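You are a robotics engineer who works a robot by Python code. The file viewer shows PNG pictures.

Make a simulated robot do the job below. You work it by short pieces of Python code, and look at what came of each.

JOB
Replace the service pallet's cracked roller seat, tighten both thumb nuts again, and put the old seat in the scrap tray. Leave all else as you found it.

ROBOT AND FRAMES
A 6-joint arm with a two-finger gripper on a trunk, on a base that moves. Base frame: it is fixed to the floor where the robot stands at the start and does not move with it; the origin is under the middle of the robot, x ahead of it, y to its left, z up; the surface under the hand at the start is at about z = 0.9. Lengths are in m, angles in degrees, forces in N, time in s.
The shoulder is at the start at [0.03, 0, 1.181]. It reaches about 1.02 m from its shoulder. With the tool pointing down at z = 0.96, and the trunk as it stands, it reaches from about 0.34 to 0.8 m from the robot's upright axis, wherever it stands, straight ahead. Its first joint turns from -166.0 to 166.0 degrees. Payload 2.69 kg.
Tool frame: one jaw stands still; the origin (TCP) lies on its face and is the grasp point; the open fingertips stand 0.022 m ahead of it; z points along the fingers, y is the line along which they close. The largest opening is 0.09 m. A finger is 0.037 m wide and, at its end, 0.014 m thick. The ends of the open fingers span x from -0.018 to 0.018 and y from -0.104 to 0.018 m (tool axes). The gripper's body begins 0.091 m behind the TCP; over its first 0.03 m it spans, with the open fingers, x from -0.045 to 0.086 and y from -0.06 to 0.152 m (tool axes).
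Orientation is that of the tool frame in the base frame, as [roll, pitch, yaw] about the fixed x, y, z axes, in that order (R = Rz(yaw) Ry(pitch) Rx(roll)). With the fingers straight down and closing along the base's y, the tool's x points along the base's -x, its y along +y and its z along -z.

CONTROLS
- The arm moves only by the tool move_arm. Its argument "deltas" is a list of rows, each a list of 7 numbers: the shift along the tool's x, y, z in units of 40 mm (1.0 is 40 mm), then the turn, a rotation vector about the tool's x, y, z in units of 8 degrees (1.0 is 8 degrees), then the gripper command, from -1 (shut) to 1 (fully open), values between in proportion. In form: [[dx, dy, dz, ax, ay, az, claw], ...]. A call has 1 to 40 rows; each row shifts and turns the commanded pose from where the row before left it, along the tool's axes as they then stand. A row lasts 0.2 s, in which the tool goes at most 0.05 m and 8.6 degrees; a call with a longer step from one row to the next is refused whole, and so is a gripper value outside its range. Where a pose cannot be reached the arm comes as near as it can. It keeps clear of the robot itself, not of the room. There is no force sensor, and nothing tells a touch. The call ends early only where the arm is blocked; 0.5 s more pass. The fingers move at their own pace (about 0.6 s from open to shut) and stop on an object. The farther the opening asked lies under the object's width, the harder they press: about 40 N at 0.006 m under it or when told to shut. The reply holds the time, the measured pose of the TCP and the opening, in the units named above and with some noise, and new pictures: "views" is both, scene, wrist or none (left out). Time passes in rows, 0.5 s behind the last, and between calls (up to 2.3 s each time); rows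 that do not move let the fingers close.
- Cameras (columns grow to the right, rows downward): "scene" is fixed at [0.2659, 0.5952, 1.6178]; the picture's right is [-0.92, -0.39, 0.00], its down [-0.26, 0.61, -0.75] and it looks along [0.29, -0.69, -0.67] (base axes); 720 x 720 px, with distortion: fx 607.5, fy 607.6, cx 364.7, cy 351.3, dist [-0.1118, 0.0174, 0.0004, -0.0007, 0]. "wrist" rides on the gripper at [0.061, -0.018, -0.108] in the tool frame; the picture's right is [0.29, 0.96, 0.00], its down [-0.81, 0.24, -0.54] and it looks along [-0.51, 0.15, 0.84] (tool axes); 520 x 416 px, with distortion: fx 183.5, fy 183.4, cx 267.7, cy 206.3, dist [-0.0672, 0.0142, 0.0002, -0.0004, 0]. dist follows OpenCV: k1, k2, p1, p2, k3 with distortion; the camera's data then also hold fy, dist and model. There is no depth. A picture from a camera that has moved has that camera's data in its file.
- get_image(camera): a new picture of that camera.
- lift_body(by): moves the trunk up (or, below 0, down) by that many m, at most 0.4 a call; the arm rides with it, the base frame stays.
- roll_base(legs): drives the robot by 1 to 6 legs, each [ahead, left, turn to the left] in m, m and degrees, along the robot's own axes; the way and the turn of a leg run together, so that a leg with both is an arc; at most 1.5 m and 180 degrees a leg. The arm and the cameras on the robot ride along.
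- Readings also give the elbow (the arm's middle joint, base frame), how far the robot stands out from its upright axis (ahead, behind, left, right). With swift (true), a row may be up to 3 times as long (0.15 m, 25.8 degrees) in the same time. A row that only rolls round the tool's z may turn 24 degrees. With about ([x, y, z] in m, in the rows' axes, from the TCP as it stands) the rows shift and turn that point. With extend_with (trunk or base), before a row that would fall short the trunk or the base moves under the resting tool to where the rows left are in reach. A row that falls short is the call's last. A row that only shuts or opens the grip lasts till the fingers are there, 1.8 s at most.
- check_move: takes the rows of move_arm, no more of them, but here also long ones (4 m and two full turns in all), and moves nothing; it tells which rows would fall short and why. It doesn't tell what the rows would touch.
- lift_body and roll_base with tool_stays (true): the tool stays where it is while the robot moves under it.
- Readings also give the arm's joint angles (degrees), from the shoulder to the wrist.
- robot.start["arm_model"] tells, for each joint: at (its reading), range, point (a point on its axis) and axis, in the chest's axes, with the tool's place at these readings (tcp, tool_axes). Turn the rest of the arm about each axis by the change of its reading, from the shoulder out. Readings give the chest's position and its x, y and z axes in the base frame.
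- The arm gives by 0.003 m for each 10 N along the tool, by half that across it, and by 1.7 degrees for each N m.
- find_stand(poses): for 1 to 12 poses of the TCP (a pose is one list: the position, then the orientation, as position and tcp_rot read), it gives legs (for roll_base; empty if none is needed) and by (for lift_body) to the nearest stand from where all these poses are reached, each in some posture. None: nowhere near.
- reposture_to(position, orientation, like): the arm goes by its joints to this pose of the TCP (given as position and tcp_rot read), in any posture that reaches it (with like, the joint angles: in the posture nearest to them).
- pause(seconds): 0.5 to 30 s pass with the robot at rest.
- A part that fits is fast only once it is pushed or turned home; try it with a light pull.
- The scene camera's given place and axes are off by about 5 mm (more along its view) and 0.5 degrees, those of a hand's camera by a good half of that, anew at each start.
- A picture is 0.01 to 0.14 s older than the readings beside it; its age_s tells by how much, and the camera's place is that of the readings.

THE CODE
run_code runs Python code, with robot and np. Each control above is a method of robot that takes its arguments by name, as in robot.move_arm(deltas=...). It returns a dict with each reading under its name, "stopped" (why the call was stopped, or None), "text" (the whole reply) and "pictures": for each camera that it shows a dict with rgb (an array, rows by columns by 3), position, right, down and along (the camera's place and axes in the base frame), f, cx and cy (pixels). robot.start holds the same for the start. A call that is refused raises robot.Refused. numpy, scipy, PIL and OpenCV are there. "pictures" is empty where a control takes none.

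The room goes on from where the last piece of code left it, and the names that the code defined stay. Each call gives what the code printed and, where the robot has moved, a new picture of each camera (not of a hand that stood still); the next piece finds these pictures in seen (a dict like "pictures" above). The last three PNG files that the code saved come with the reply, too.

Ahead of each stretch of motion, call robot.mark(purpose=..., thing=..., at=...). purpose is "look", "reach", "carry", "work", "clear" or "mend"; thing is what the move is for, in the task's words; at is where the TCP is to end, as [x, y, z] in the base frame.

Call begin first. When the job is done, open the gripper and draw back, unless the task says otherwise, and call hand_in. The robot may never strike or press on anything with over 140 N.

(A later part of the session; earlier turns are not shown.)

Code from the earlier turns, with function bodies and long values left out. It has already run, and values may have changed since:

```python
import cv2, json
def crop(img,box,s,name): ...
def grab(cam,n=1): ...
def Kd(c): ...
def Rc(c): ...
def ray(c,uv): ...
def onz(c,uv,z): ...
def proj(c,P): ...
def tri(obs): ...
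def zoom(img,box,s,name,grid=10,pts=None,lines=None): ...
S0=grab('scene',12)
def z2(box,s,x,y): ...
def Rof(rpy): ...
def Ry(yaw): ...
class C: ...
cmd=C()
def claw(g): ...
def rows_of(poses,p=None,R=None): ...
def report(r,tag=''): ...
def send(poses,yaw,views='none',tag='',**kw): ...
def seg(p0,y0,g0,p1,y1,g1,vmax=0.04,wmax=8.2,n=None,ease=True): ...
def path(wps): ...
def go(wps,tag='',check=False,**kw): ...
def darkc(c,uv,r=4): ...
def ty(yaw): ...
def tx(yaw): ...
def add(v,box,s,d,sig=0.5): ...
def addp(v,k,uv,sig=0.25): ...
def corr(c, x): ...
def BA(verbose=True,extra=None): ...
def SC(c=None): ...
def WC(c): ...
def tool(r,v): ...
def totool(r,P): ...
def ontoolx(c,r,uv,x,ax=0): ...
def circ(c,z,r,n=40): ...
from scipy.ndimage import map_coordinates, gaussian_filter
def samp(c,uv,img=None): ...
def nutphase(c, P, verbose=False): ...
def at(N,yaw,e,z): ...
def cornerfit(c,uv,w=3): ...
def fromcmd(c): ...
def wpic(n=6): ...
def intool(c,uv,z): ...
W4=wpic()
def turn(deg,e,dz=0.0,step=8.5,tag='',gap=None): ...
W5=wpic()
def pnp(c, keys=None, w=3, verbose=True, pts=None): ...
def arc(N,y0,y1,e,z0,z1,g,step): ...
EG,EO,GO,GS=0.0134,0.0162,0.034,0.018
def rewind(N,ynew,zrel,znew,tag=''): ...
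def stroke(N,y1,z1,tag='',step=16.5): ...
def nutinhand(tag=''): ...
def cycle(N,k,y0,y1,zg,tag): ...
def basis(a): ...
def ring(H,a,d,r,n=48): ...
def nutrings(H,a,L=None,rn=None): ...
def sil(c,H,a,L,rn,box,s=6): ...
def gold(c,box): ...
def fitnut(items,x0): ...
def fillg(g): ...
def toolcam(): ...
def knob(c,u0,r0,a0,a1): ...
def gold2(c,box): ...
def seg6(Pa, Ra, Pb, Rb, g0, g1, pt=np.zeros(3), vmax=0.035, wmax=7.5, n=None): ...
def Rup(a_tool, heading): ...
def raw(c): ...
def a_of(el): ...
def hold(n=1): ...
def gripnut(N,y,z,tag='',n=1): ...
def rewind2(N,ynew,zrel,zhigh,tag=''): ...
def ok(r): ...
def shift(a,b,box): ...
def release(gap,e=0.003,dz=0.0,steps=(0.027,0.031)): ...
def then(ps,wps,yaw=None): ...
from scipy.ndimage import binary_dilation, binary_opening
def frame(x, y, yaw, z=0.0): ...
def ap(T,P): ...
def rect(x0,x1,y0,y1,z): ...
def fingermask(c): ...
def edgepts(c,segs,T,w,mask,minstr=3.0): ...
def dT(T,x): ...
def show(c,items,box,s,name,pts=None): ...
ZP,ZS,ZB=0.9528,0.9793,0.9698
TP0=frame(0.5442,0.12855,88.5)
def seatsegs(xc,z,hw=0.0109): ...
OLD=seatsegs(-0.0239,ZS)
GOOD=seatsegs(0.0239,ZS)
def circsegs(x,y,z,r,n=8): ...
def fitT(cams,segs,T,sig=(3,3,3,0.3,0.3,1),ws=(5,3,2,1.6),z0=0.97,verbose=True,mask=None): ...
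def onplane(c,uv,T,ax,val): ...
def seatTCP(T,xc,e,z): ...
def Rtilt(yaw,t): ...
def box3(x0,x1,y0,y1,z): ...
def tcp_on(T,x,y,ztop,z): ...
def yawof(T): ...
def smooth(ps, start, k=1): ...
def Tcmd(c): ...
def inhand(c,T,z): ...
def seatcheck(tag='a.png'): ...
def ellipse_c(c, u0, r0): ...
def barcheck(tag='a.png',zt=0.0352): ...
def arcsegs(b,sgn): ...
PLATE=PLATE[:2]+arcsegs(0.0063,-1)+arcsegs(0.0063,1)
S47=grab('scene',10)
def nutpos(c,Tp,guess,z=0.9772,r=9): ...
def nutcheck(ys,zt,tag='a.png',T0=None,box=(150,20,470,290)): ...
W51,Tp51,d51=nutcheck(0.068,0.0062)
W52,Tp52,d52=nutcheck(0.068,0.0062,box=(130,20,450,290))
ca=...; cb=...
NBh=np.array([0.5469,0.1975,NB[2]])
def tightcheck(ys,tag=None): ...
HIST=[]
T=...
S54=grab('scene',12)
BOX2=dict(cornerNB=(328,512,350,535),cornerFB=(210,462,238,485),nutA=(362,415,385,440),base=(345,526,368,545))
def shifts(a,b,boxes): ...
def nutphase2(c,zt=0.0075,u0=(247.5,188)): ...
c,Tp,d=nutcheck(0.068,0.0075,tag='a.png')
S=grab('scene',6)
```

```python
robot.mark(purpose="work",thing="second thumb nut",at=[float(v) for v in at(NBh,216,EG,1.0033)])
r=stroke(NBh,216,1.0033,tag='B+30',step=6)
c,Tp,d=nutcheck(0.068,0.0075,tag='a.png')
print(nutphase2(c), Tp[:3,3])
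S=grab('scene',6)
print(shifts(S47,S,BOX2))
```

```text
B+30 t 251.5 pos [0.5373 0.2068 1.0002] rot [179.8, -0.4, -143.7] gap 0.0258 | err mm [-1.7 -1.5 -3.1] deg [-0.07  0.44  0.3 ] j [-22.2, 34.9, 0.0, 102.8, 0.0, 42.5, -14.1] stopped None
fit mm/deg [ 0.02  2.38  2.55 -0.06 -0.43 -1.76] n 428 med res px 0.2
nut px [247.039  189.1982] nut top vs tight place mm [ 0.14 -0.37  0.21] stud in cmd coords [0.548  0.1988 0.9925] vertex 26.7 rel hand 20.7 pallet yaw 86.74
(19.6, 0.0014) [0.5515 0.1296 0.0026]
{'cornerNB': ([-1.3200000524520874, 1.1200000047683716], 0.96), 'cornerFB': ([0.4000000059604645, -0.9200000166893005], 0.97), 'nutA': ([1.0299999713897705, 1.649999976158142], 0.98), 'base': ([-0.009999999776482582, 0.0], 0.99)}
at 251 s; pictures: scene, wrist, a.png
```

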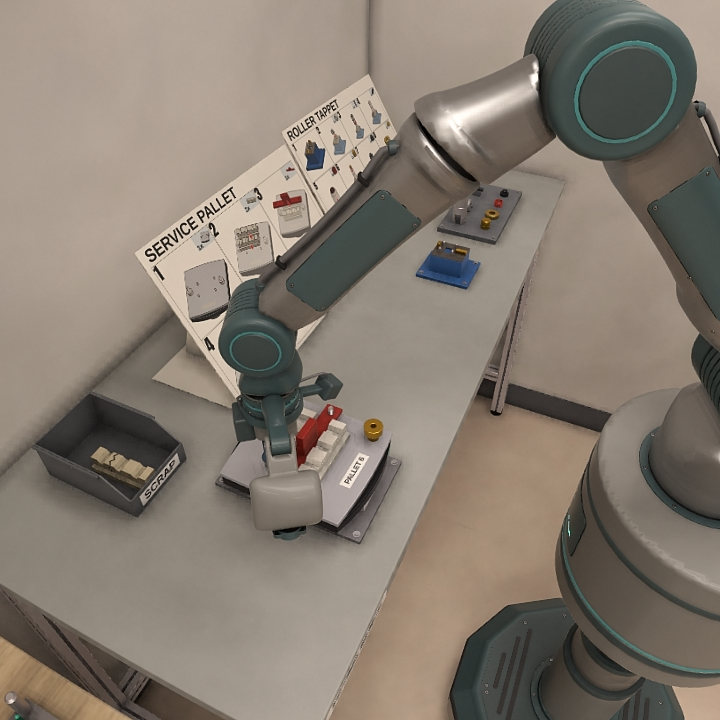

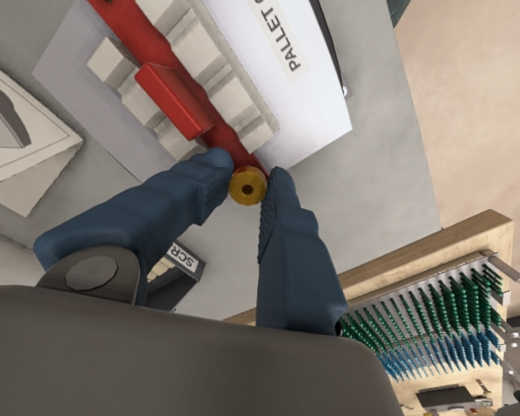

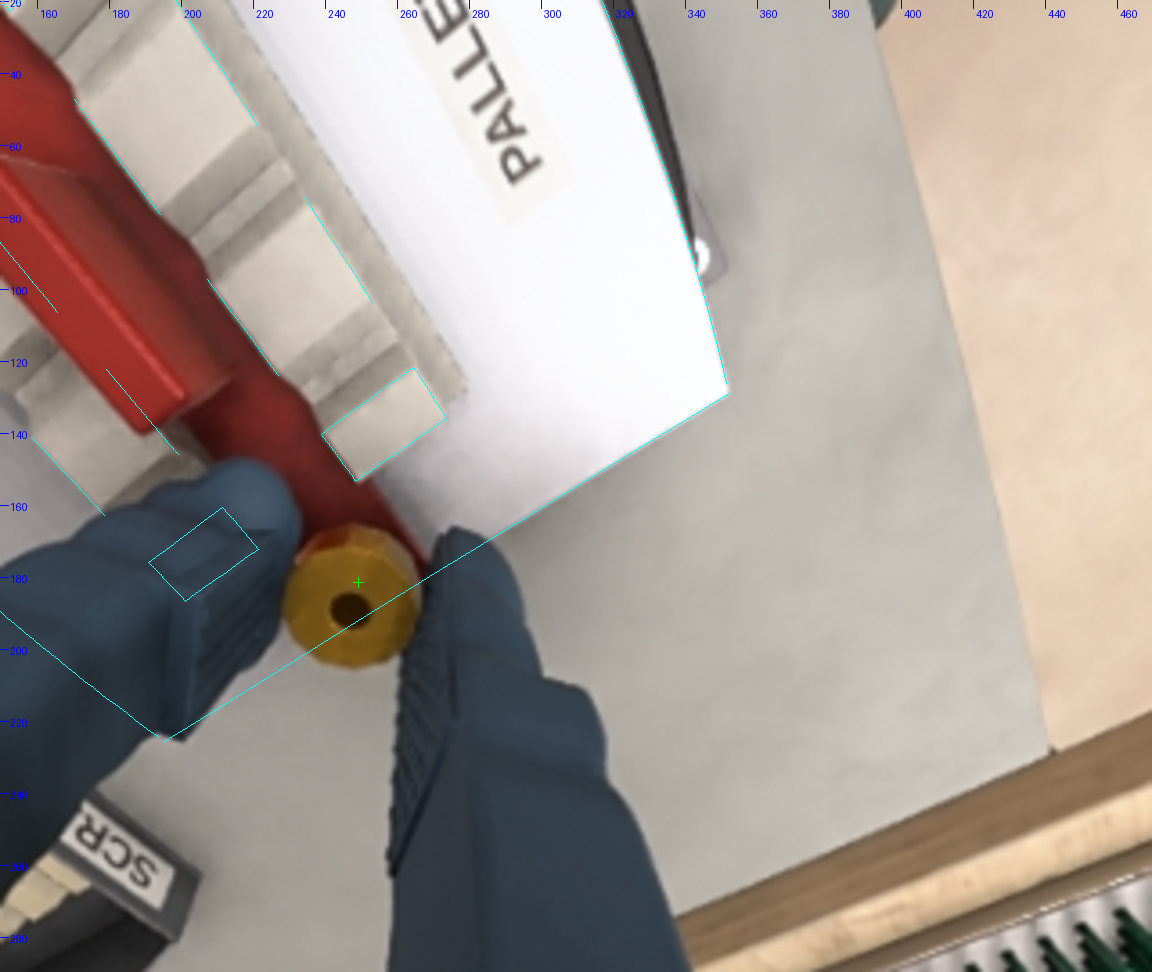

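```python
cprev=c
robot.mark(purpose="work",thing="second thumb nut",at=[float(v) for v in at(NBh,201,EG,1.0036)])
r=stroke(NBh,201,1.0036,tag='B+15',step=5)
c,Tp,d=nutcheck(0.068,0.0075,tag=None)
print(nutphase2(c), Tp[:3,3])
S=grab('scene',6)
print(shifts(S47,S,BOX2))
from PIL import Image
def crop(c,box,s=10):
    a=np.clip(c['f32'],0,255).astype(np.uint8)[box[1]:box[3],box[0]:box[2]]
    return cv2.resize(a,None,fx=s,fy=s,interpolation=cv2.INTER_CUBIC)
Image.fromarray(np.hstack([crop(cprev,(218,155,278,215)),crop(c,(218,155,278,215))])).save('a.png')
```

```text
B+15 t 252.7 pos [0.5409 0.2085 1.001 ] rot [179.8, -0.4, -158.9] gap 0.0258 | err mm [-1.2 -1.5 -2.6] deg [0.04 0.45 0.1 ] j [-22.1, 35.3, 0.0, 102.1, 0.2, 42.7, 0.8] stopped None
fit mm/deg [ 0.42  2.21  2.96 -0.35 -0.62 -1.62] n 447 med res px 0.18
nut px [247.0874 189.1327] nut top vs tight place mm [ 0.15 -0.67  0.44] stud in cmd coords [0.5482 0.1988 0.9926] vertex 11.4 rel hand 20.4 pallet yaw 86.88
(19.7, 0.0032) [0.5549 0.1244 0.003 ]
{'cornerNB': ([-1.3700000047683716, 1.2400000095367432], 0.96), 'cornerFB': None, 'nutA': ([1.0399999618530273, 1.6699999570846558], 0.98), 'base': ([0.009999999776482582, 0.009999999776482582], 0.99)}
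at 253 s; pictures: scene, wrist, a.png
```

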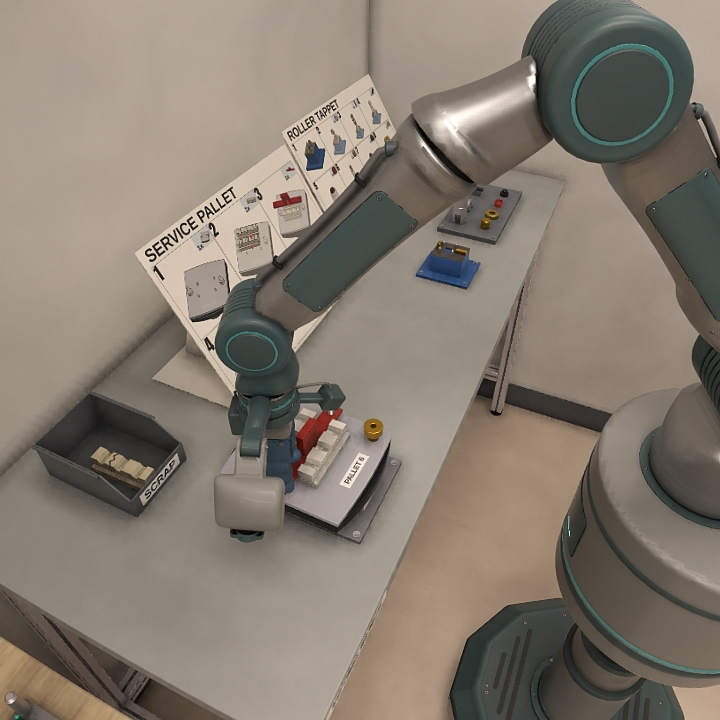

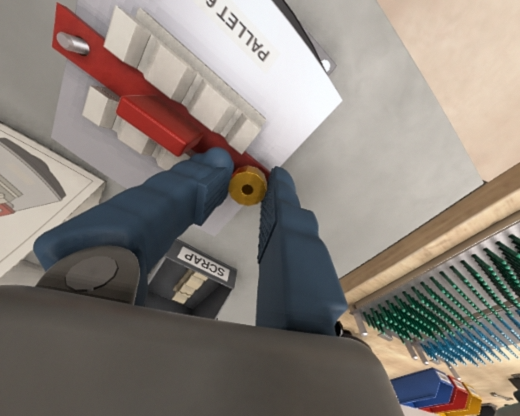

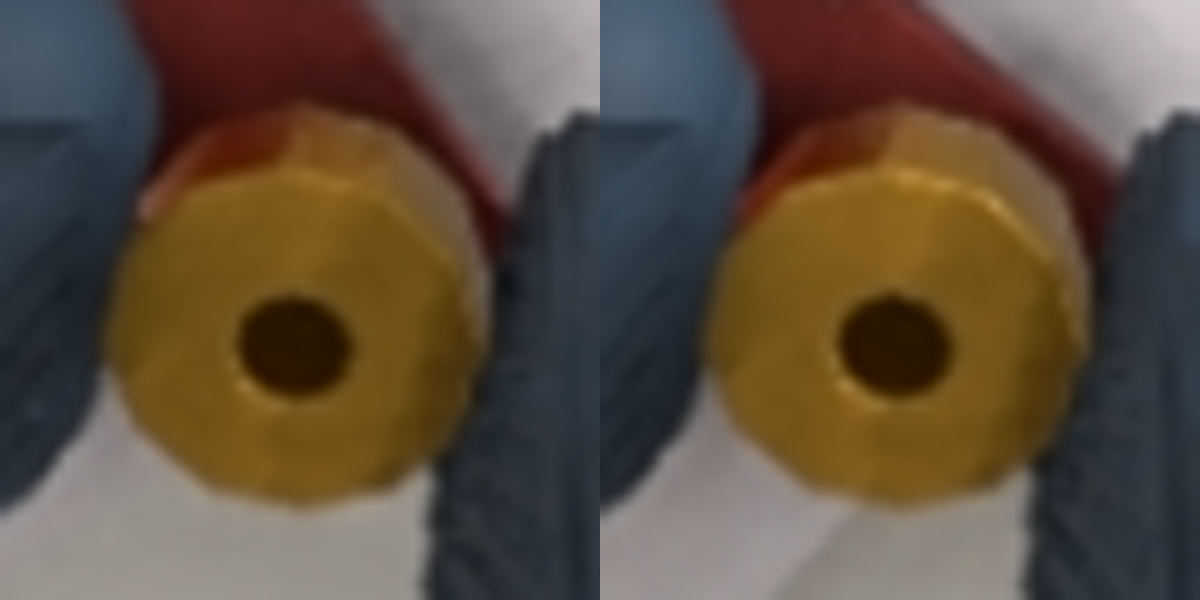

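```python
def yawerr(r):
    return ((r['tcp_rot'][2]-cmd.yaw+180)%360)-180
print([k for k in r.keys()])
robot.mark(purpose="work",thing="second thumb nut",at=[float(v) for v in at(NBh,156,EG,1.0036)])
r=stroke(NBh,156,1.0036,tag='B+45',step=6.5)
cprev=c
c,Tp,d=nutcheck(0.068,0.0075,tag=None)
print(nutphase2(c), yawerr(r))
S=grab('scene',6)
print(shifts(S47,S,BOX2))
Image.fromarray(np.hstack([crop(cprev,(218,155,278,215)),crop(c,(218,155,278,215))])).save('a.png')
```

```text
['stopped', 'text', 'time_s', 'position', 'tcp_rot', 'finger_gap', 'joint angles', 'elbow', "joints allow a turn about the tool's z of", 'trunk travel left (down, up)', 'robot x, y, heading', 'stands out', 'chest position', 'chest axes', 'pictures']
B+45 t 254.9 pos [0.551  0.2091 1.0011] rot [179.9, -0.1, 156.2] gap 0.0258 | err mm [-1.4 -0.6 -2.5] deg [0.13 0.05 0.2 ] j [-21.9, 36.3, 0.0, 100.2, 0.1, 43.4, 45.6] stopped None
fit mm/deg [ 0.06  0.79  2.79 -0.38 -0.42 -1.54] n 323 med res px 0.19
nut px [246.9956 189.0155] nut top vs tight place mm [ 0.48 -0.45  0.65] stud in cmd coords [0.5478 0.1974 0.9923] vertex 25.7 rel hand 19.7 pallet yaw 86.96
(20.2, 0.0036) 0.19999999999998863
{'cornerNB': ([-1.399999976158142, 1.2000000476837158], 0.96), 'cornerFB': ([0.44999998807907104, -0.8500000238418579], 0.93), 'nutA': ([1.0499999523162842, 1.6799999475479126], 0.98), 'base': ([-0.009999999776482582, 0.019999999552965164], 0.99)}
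at 255 s; pictures: scene, wrist, a.png
```

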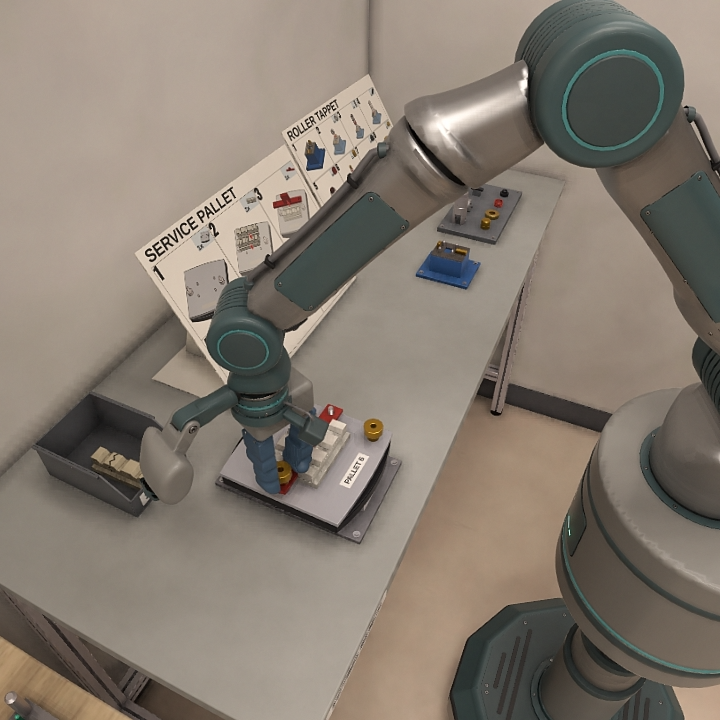

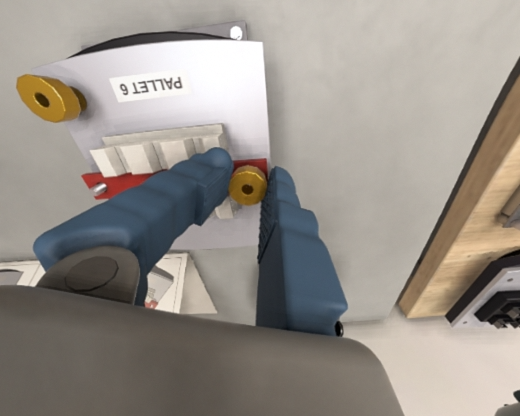

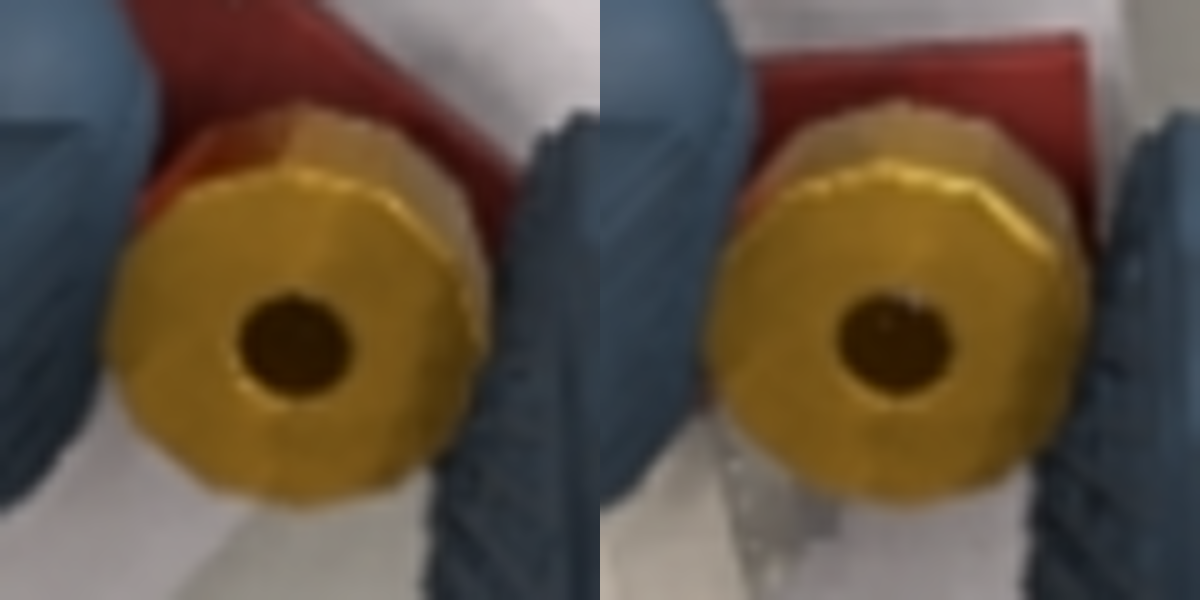

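```python
def tstep(N,y,z,ys,thing,step=6.5,pic=True):
    global c,cprev,Tp,d,S,r
    robot.mark(purpose="work",thing=thing,at=[float(v) for v in at(N,y,EG,z)])
    r=stroke(N,y,z,tag='to %g'%y,step=step)
    cprev=c
    c,Tp,d=nutcheck(ys,0.0075,tag=None)
    print(nutphase2(c), 'yawerr',round(yawerr(r),2))
    S=grab('scene',6)
    print(shifts(S47,S,BOX2))
    if pic: Image.fromarray(np.hstack([crop(cprev,(218,155,278,215)),crop(c,(218,155,278,215))])).save('a.png')
tstep(NBh,111,1.0036,0.068,"second thumb nut")
```

```text
to 111 t 256.7 pos [0.5596 0.202  1.0012] rot [179.8, 0.2, 111.5] gap 0.0268 | err mm [ 0.2 -0.3 -2.4] deg [-0.11 -0.26  0.5 ] j [-21.0, 36.5, 0.0, 99.6, -0.3, 43.5, 89.7] stopped None
fit mm/deg [-2.01  1.71  2.74 -0.33 -0.11 -1.53] n 256 med res px 0.3
nut px [246.7938 186.9142] nut top vs tight place mm [ 0.6  -0.83  0.65] stud in cmd coords [0.5458 0.1983 0.9923] vertex 21.5 rel hand 0.5 pallet yaw 86.97
(1.2, 0.0067) yawerr 0.5
{'cornerNB': ([-1.399999976158142, 1.190000057220459], 0.96), 'cornerFB': ([0.5199999809265137, -0.7699999809265137], 0.91), 'nutA': ([1.059999942779541, 1.7100000381469727], 0.98), 'base': ([-0.009999999776482582, 0.019999999552965164], 1.0)}
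at 257 s; pictures: scene, wrist, a.png
```

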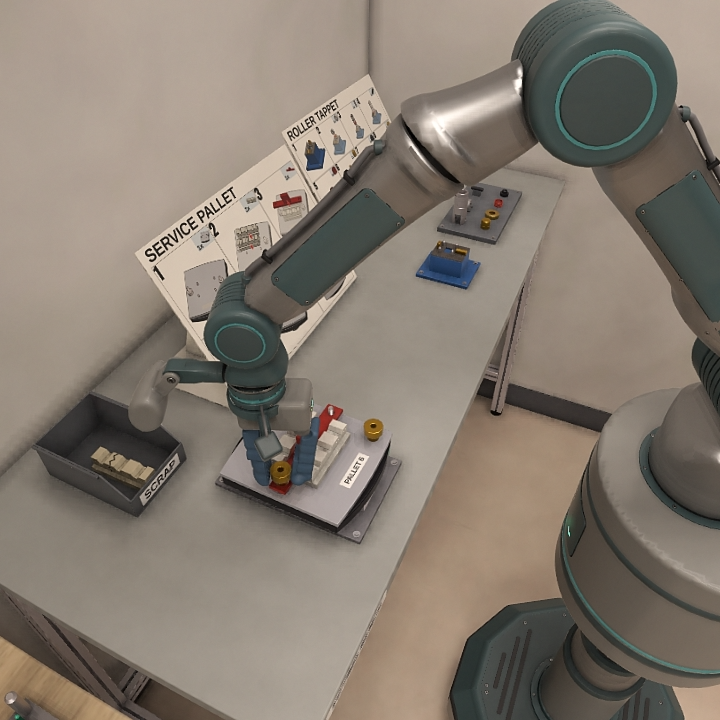

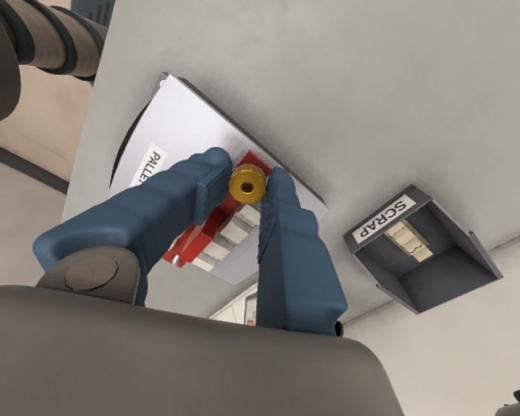

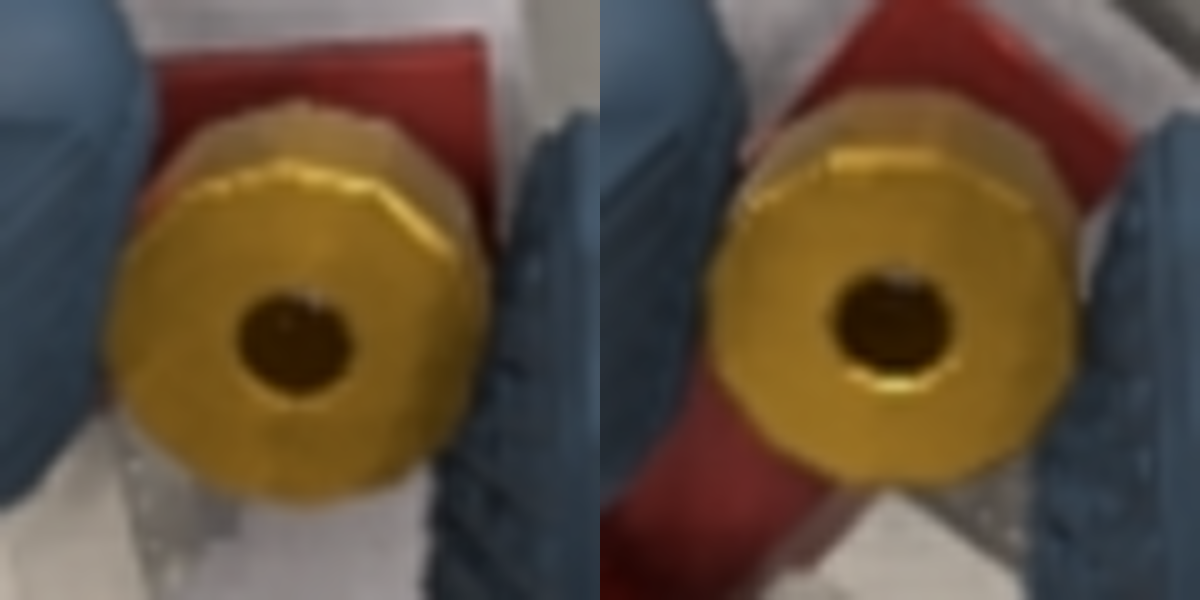

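```python
tstep(NBh,88,1.0036,0.068,"second thumb nut",step=6)
```

```text
to 88 t 258.8 pos [0.5589 0.196  1.0009] rot [179.8, 0.2, 88.5] gap 0.0264 | err mm [-1.4 -1.  -2.7] deg [-0.21 -0.19  0.5 ] j [-20.4, 36.3, 0.0, 99.9, -0.4, 43.5, 112.2] stopped None
fit mm/deg [-2.02  2.71  2.87 -0.67 -0.26 -1.69] n 246 med res px 0.19
nut px [247.0559 186.8992] nut top vs tight place mm [ 0.71 -1.68  0.9 ] stud in cmd coords [0.546  0.1994 0.9921] vertex 20.3 rel hand 22.3 pallet yaw 86.8
(21.7, 0.0068) yawerr 0.5
{'cornerNB': ([-1.4199999570846558, 1.2000000476837158], 0.96), 'cornerFB': ([0.44999998807907104, -0.949999988079071], 0.97), 'nutA': ([1.059999942779541, 1.7000000476837158], 0.98), 'base': ([-0.019999999552965164, 0.029999999329447746], 1.0)}
at 259 s; pictures: scene, wrist, a.png
```

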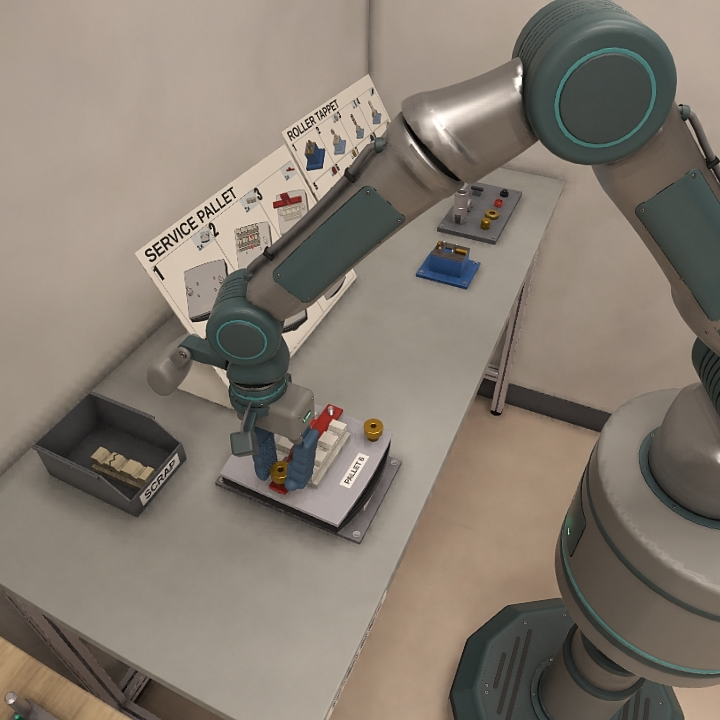

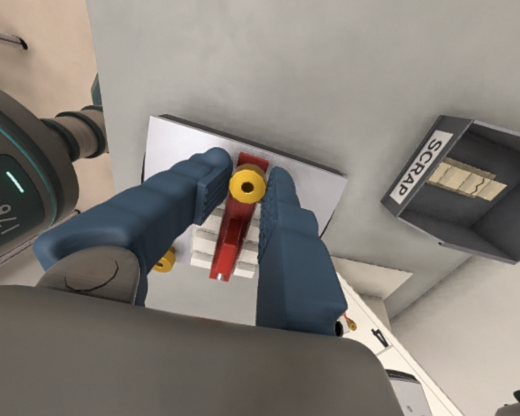

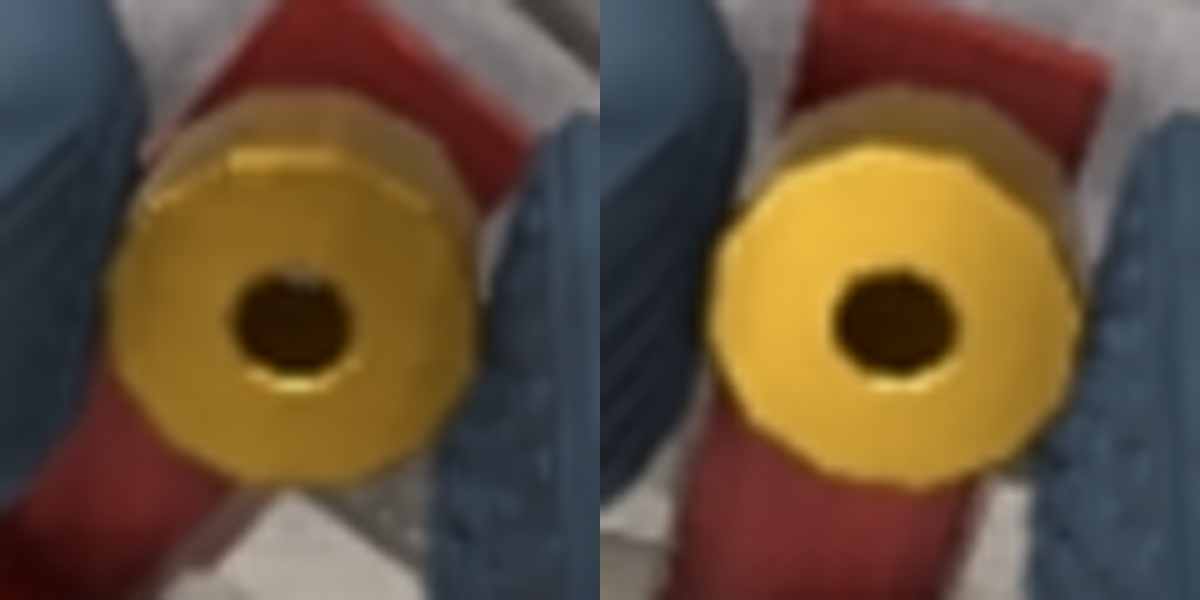

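```python
S=grab('scene',10); S60=S
sc=SC(S)
u0=proj(sc,np.array([[0.471,0.068,0.9772]]))[0]; print(u0)
u=darkc(sc,u0,4); print(u, onz(sc,u,0.9772))
Ts=fitT(sc,PLATE+GOOD+OLD,Tp,sig=(3,3,1,0.2,0.2,1.0)); print(yawof(Ts),ap(Ts,(0,-0.068,0.9793)),ap(Ts,(0,0.068,0.9793)))
show(sc,[(PLATE+GOOD+OLD,Ts)],(205,385,415,555),5,'a.png',pts=proj(sc,ap(Ts,[(0,-0.068,ZS),(0,0.068,0.9931)])))
```

```text
[372.5672 425.5205]
[372.9409 425.5105] [0.4705 0.0678 0.9772]
fit mm/deg [-0.74  1.99  0.7  -0.32  0.26  0.03] n 258 med res px 0.27
86.83134789173381 [0.5379 0.0656 0.984 ] [0.5454 0.2014 0.9817]
at 259 s; pictures: a.png
```

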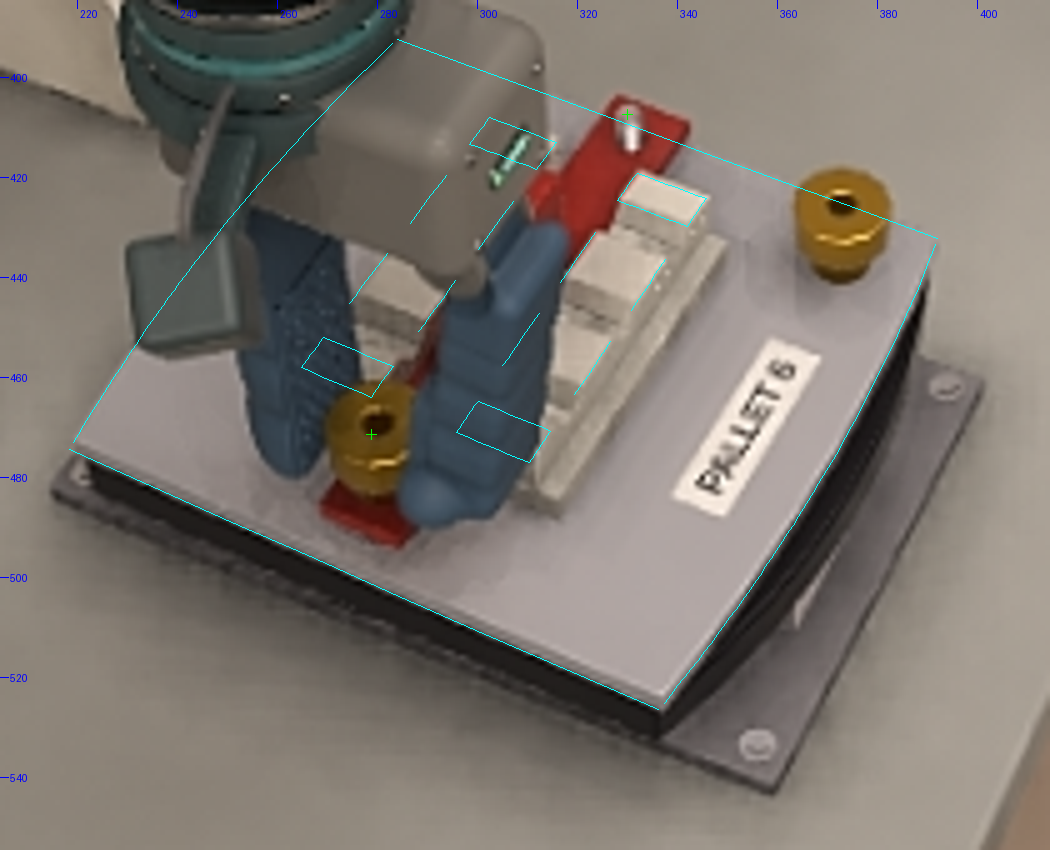

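```python
sc0=SC(S0)
T0s=fitT(sc0,PLATE+GOOD,TP0,sig=(3,3,0.05,0.01,0.01,1.0))
T1s=fitT(sc,PLATE+OLD,frame(0.5435,0.1290,87.0),sig=(3,3,0.05,0.01,0.01,1.0))
for nm,cc,T in (('start',sc0,T0s),('now',sc,T1s)):
    p=proj(cc,ap(T,[(0,0.068,0.9931)]))[0]; u=darkc(cc,p,4)
    print(nm,yawof(T),T[:2,3],'studB',ap(T,(0,0.068,0.9931)),'studA',ap(T,(0,-0.068,0.9931)),'pred',p,'hole',u,'diff',u-p)
print('px per mm up',proj(sc,np.array([[0.546,0.197,0.9941]]))-proj(sc,np.array([[0.546,0.197,0.9931]])))
Image.fromarray(np.hstack([crop(sc0,(255,450,310,500)),crop(sc,(255,450,310,500))])).save('a.png')
```

```text
fit mm/deg [ 0.08  3.17  0.02 -0.   -0.   -0.1 ] n 276 med res px 0.33
fit mm/deg [-0.7   2.89  0.   -0.   -0.   -0.09] n 222 med res px 0.2
start 88.39562955235043 [0.5444 0.1317] studB [0.5463 0.1997 0.9931] studA [0.5425 0.0637 0.9931] pred [279.0373 471.1453] hole [280.4879 469.2977] diff [ 1.4506 -1.8476]
now 86.91368623917678 [0.543  0.1319] studB [0.5466 0.1998 0.9931] studA [0.5393 0.064  0.9931] pred [278.7471 471.1382] hole [280.2001 469.3948] diff [ 1.453  -1.7435]
px per mm up [[-0.0719 -0.4801]]
at 259 s; pictures: a.png
```

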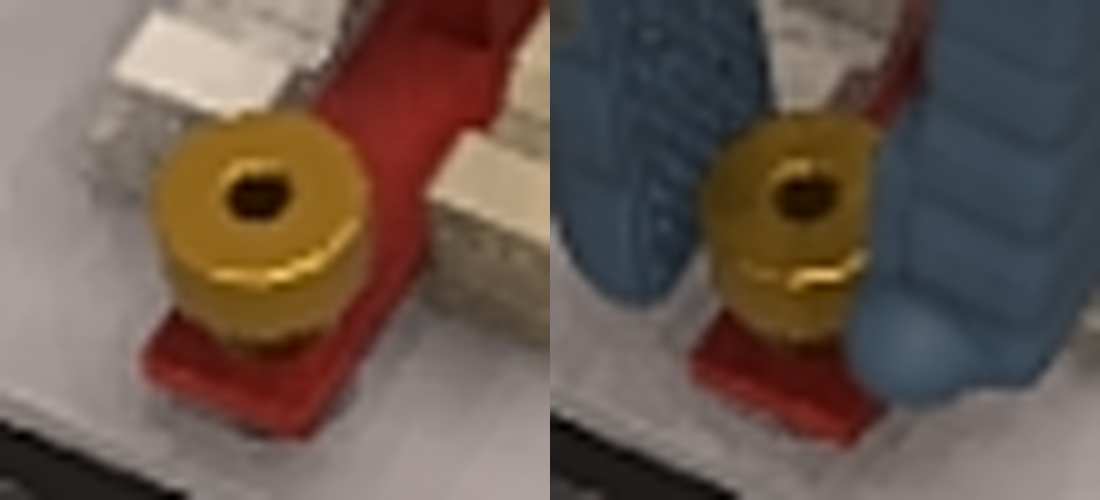

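```python
PA=np.array([0.4702,0.0680,0.9772])
y0=cmd.yaw; z0=cmd.p[2]
robot.mark(purpose="clear",thing="second thumb nut",at=[float(v) for v in at(NBh,y0,EO,1.03)])
ps=[(cmd.p.copy(),Ry(y0),GO),(at(NBh,y0,EO,z0),Ry(y0),GO),(at(NBh,y0,EO,z0+0.008),Ry(y0),GO),(at(NBh,y0,EO,1.03),Ry(y0),GO)]
r=send(ps,y0,tag='off B')
y1=335; n=14
w=np.ones(n); w[0]=w[-1]=0.5; s=np.cumsum(w)/w.sum()
ps=[]
for t in s:
    k=min(1,t/0.85); k=k*k*(3-2*k)
    N=NBh*(1-k)+PA*k
    z=1.03+0.008*min(1,t/0.15)-(1.038-1.012)*max(0,(t-0.7)/0.3)
    ps.append((at(N,y0+(y1-y0)*t,EO+0.0005*t,z),Ry(y0+(y1-y0)*t),GO+0.004*t))
ps.append(ps[-1])
robot.mark(purpose="reach",thing="first thumb nut",at=[float(v) for v in at(PA,y1,EG,0.9842)])
r=send(ps,y1,tag='over A',swift=True)
c=wpic(8)
u0=proj(c,PA[None])[0]; u=darkc(c,u0,7); Q=onz(c,u,0.9772); print(u0,u,Q,nutphase(c,Q))
zoom(c['f32'],(150,40,400,290),4,'a.png')
```

```text
off B t 260.5 pos [0.5629 0.1954 1.0294] rot [179.8, 0.2, 87.9] gap 0.0343 | err mm [-0.2 -1.5 -0.6] deg [-0.21 -0.19 -0.1 ] j [-20.3, 34.2, 0.0, 98.5, -0.4, 47.1, 112.7] stopped None
over A t 264.7 pos [0.462  0.0516 1.0101] rot [180.0, -0.2, -25.2] gap 0.0385 | err mm [-1.1 -1.3 -1.9] deg [-0.08 -0.18 -0.2 ] j [-6.8, 22.5, 0.0, 124.0, -0.2, 33.1, -147.8] stopped None
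[246.7599 171.8736] [243.6732 171.7545] [0.4707 0.0706 0.9772] {'r': np.float64(13.31), 'dc': array([-0.15, -0.04]), 'amp': np.float64(0.127), 'vertex': np.float64(25.4)}
Traceback (most recent call last):
  File "code99", line 20, in <module>
    zoom(c['f32'],(150,40,400,290),4,'a.png')
    ~~~~^^^^^^^^^^^^^^^^^^^^^^^^^^^^^^^^^^^^^
  File "code2", line 36, in zoom
    im=Image.fromarray(img).crop(box).resize((int((x1-x0)*s),int((y1-y0)*s)),Image.BICUBIC)
       ~~~~~~~~~~~~~~~^^^^^
TypeError: Cannot handle this data type: (1, 1, 3), <f4
at 265 s; pictures: scene, wrist
```

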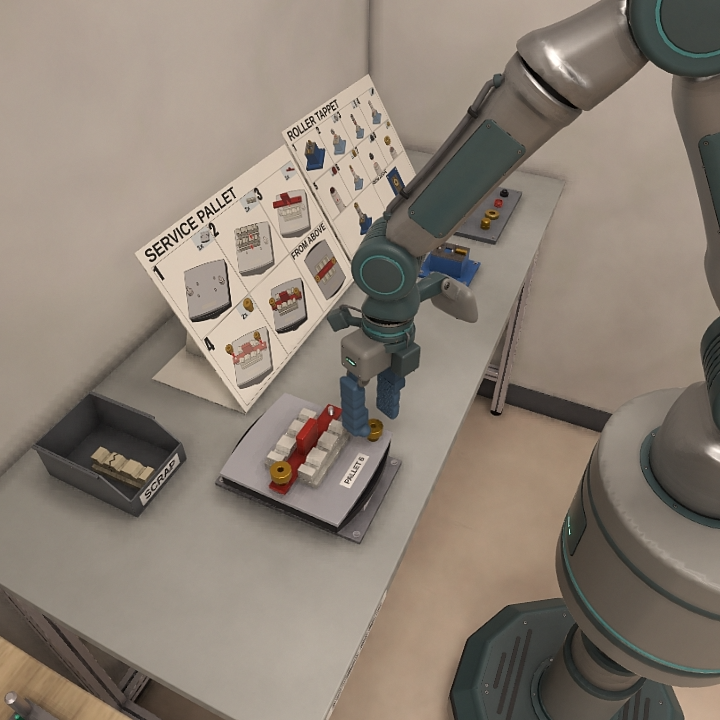

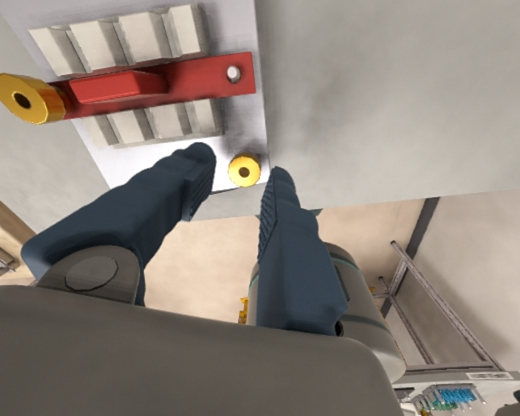

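```python
f=c['f32']
gm=binary_dilation((f[...,1]-f[...,2]>0.45*f[...,1])&(f[...,1]>40),iterations=2)
red=binary_dilation((f[...,0]>1.6*f[...,1])&(f[...,0]>1.6*f[...,2]),iterations=2)
TP1=frame(0.5428,0.1287,87.0)
Tp=fitT(c,PLATE+GOOD+OLD,TP1,sig=(3,3,3,0.3,0.3,0.6),mask=gm|red)
print(yawof(Tp),'studA',ap(Tp,(0,-0.068,ZS)))
zt=ap(Tp,(-0.07,-0.064,0.9772))[2]; Q=onz(c,u,zt); print('nut',Q,nutphase(c,Q),'in pallet',ap(np.linalg.inv(Tp),Q))
show(c,[(PLATE+GOOD+OLD,Tp)],(100,0,330,230),4.5,'a.png',pts=np.vstack([proj(c,ap(Tp,[(0,-0.068,ZS)])),u]))
Image.fromarray(crop(c,(218,145,274,200),14)).save('b.png')
cA0=c
```

```text
fit mm/deg [0.32 2.55 1.41 0.4  0.57 0.52] n 530 med res px 0.21
87.52234015143821 studA [0.5404 0.0632 0.9802]
nut [0.4713 0.0702 0.9788] {'r': np.float64(13.16), 'dc': array([-0.15, -0.04]), 'amp': np.float64(0.126), 'vertex': np.float64(25.3)} in pallet [-0.0693 -0.064   0.9772]
at 265 s; pictures: a.png, b.png
```

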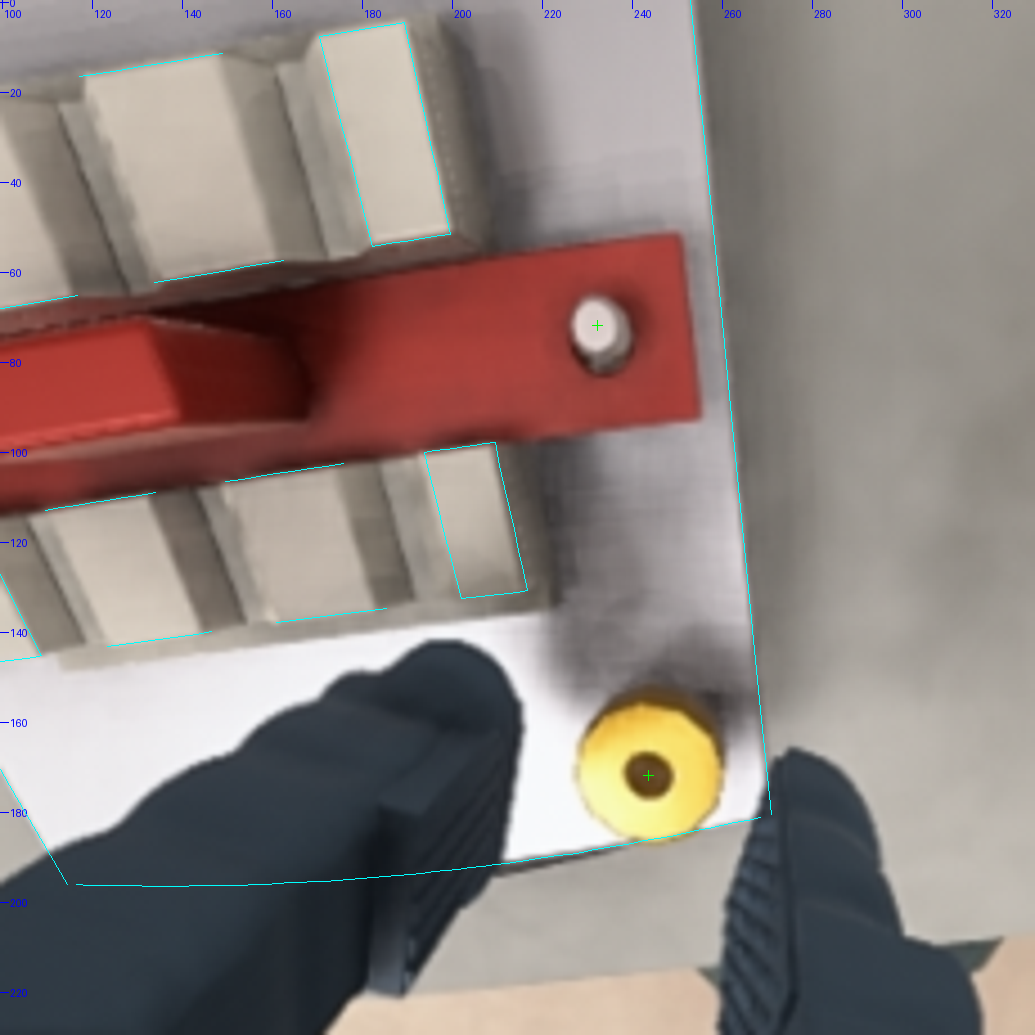

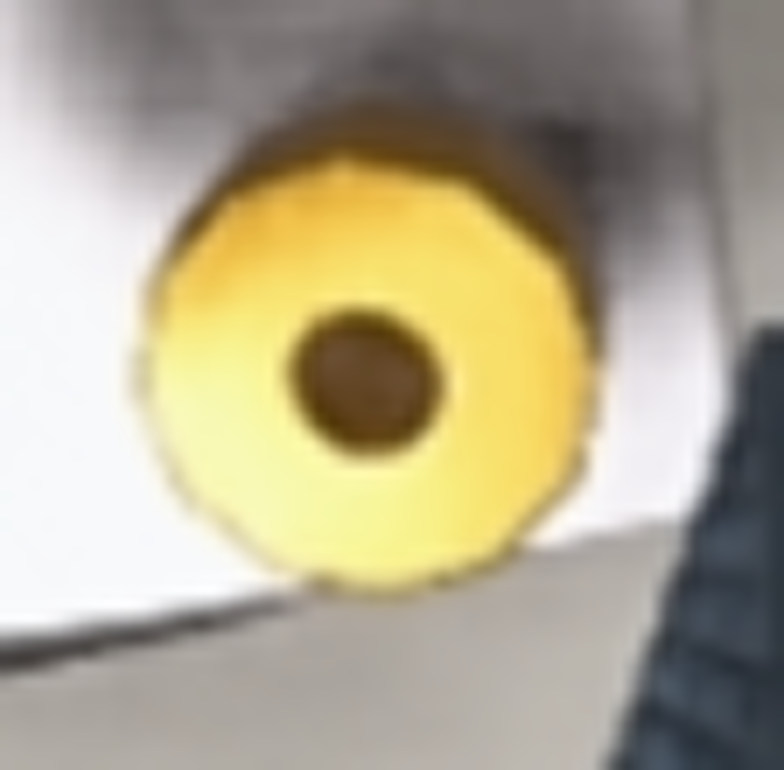

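```python
PAc=np.array([0.4711,0.0698,0.9785]); yA=340.3
robot.mark(purpose="reach",thing="first thumb nut",at=[float(v) for v in at(PAc,yA,EG,0.985)])
r=go([(at(PAc,yA,0.0168,0.997),yA,0.036,dict(n=2)),(at(PAc,yA,0.0166,0.985),yA,0.036,dict(n=2)),(at(PAc,yA,0.0166,0.985),yA,0.036,dict(n=1))],tag='round A')
c=wpic(8)
f=c['f32']
gm=binary_dilation((f[...,1]-f[...,2]>0.45*f[...,1])&(f[...,1]>40),iterations=2)
red=binary_dilation((f[...,0]>1.6*f[...,1])&(f[...,0]>1.6*f[...,2]),iterations=2)
Tp=fitT(c,PLATE+GOOD+OLD,TP1,sig=(3,3,3,0.3,0.3,0.6),mask=gm|red)
zt=ap(Tp,(-0.07,-0.064,0.9772))[2]
u=darkc(c,proj(c,PAc[None])[0],8); Q=onz(c,u,zt); print('nut',u,Q,nutphase(c,Q),'in tool',cmd.R.T@(Q-cmd.p),'studA',ap(Tp,(0,-0.068,ZS)))
show(c,[(PLATE+GOOD+OLD,Tp)],(130,20,330,240),4.5,'a.png',pts=np.vstack([proj(c,ap(Tp,[(0,-0.068,ZS)])),u]))
```

```text
round A t 265.8 pos [0.4655 0.0525 0.9829] rot [179.9, -0.1, -19.7] gap 0.0356 | err mm [-0.  -1.7 -2.1] deg [-0.13 -0.06 -0.  ] j [-7.0, 26.1, 0.0, 124.0, -0.3, 29.7, -153.1] stopped None
fit mm/deg [ 0.15  2.07  1.83  0.2   0.54 -0.06] n 365 med res px 0.32
nut [242.9686 187.318 ] [0.4712 0.0697 0.9795] {'r': np.float64(13.19), 'dc': array([-0.06, -0.17]), 'amp': np.float64(0.155), 'vertex': np.float64(23.1)} in tool [ 0.0001 -0.0165  0.0055] studA [0.5395 0.0628 0.9809]
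at 266 s; pictures: scene, wrist, a.png
```

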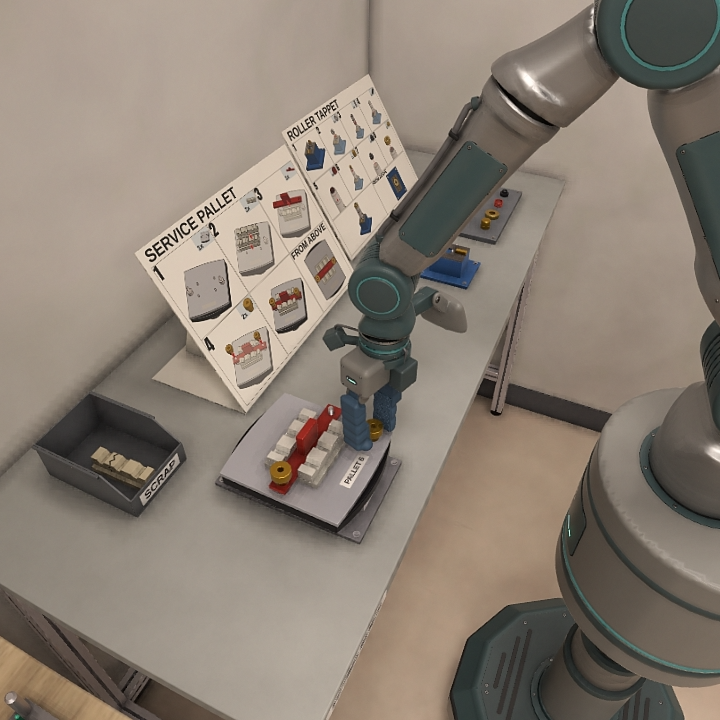

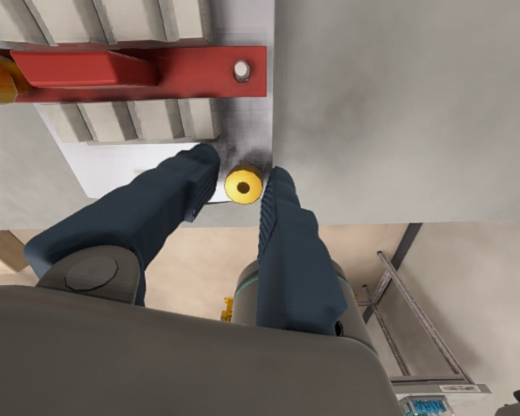

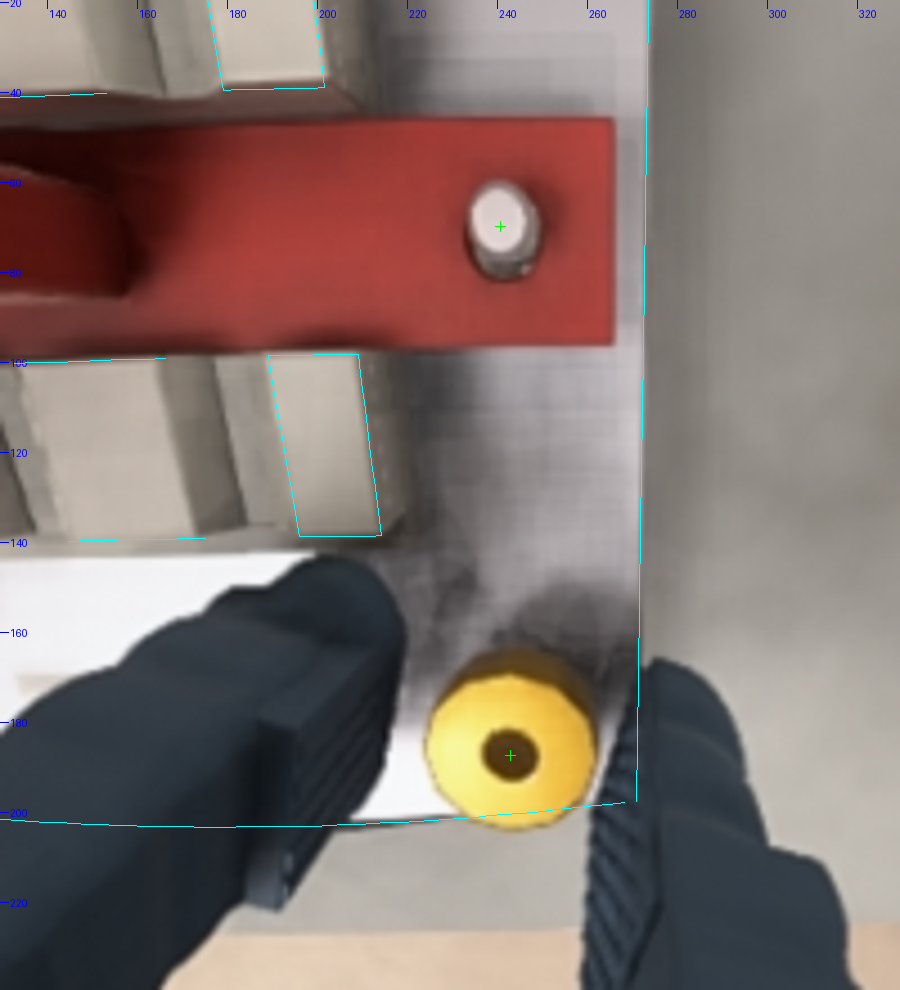

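```python
PAc=np.array([0.4712,0.0697,0.9795]); yA=339.6
q=at(PAc,yA,EG+0.0002,0.9862)
ps=[(q,Ry(yA),0.0325),(q,Ry(yA),0.0325),(q,Ry(yA),0.029),(q,Ry(yA),0.026),(q,Ry(yA),GS)]
r=send(ps,yA,tag='grip A')
c=wpic(6); u=darkc(c,(247,188),9); print(u,intool(c,u,0.0067),nutphase2(c))
assert 0.0252<r['finger_gap']<0.0266
NAh=np.array([0.5402,0.0626,0.9931])
robot.mark(purpose="carry",thing="first thumb nut",at=[float(v) for v in at(NAh,349,EG,1.0035)])
ps,y=path([(at(PAc,yA,EG,1.008),yA,GS,dict(n=2)),(at(PAc*0.75+NAh*0.25,342,EG,1.023),342,GS,dict(n=1)),(at(PAc*0.25+NAh*0.75,346.5,EG,1.024),346.5,GS,dict(n=2)),(at(NAh,349,EG,1.0155),349,GS,dict(n=2))])
ps.append(ps[-1])
r=send(ps,y,tag='over stud A')
c,Tp,d=nutcheck(-0.068,0.0067,tag='a.png',T0=TP1,box=(60,20,380,290))
print(nutphase2(c))
```

```text
grip A t 267.2 pos [0.4655 0.0564 0.9848] rot [179.7, 0.1, -20.2] gap 0.0263 | err mm [-1.  -0.6 -1.4] deg [-0.25  0.2   0.2 ] j [-7.4, 26.1, 0.0, 123.8, -0.4, 30.1, -152.0] stopped None
[247.3275 187.0686] [ 0.0006 -0.0135  0.0067] (13.6, 0.008)
over stud A t 269.0 pos [0.5388 0.049  1.0117] rot [-179.8, -0.2, -11.0] gap 0.0263 | err mm [ 1.2 -0.4 -3.8] deg [ 0.16 -0.23  0.  ] j [-5.4, 29.6, 0.0, 110.4, 0.2, 39.6, -163.7] stopped None
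fit mm/deg [-0.7   1.12  2.46 -0.13  0.15  0.26] n 378 med res px 0.21
nut px [247.4173 186.9219] nut top vs tight place mm [ 1.9   0.65 13.09] stud in cmd coords [0.539  0.062  0.9926] vertex 3.7 rel hand 14.7 pallet yaw 87.26
(11.5, 0.0068)
at 269 s; pictures: scene, wrist, a.png
```

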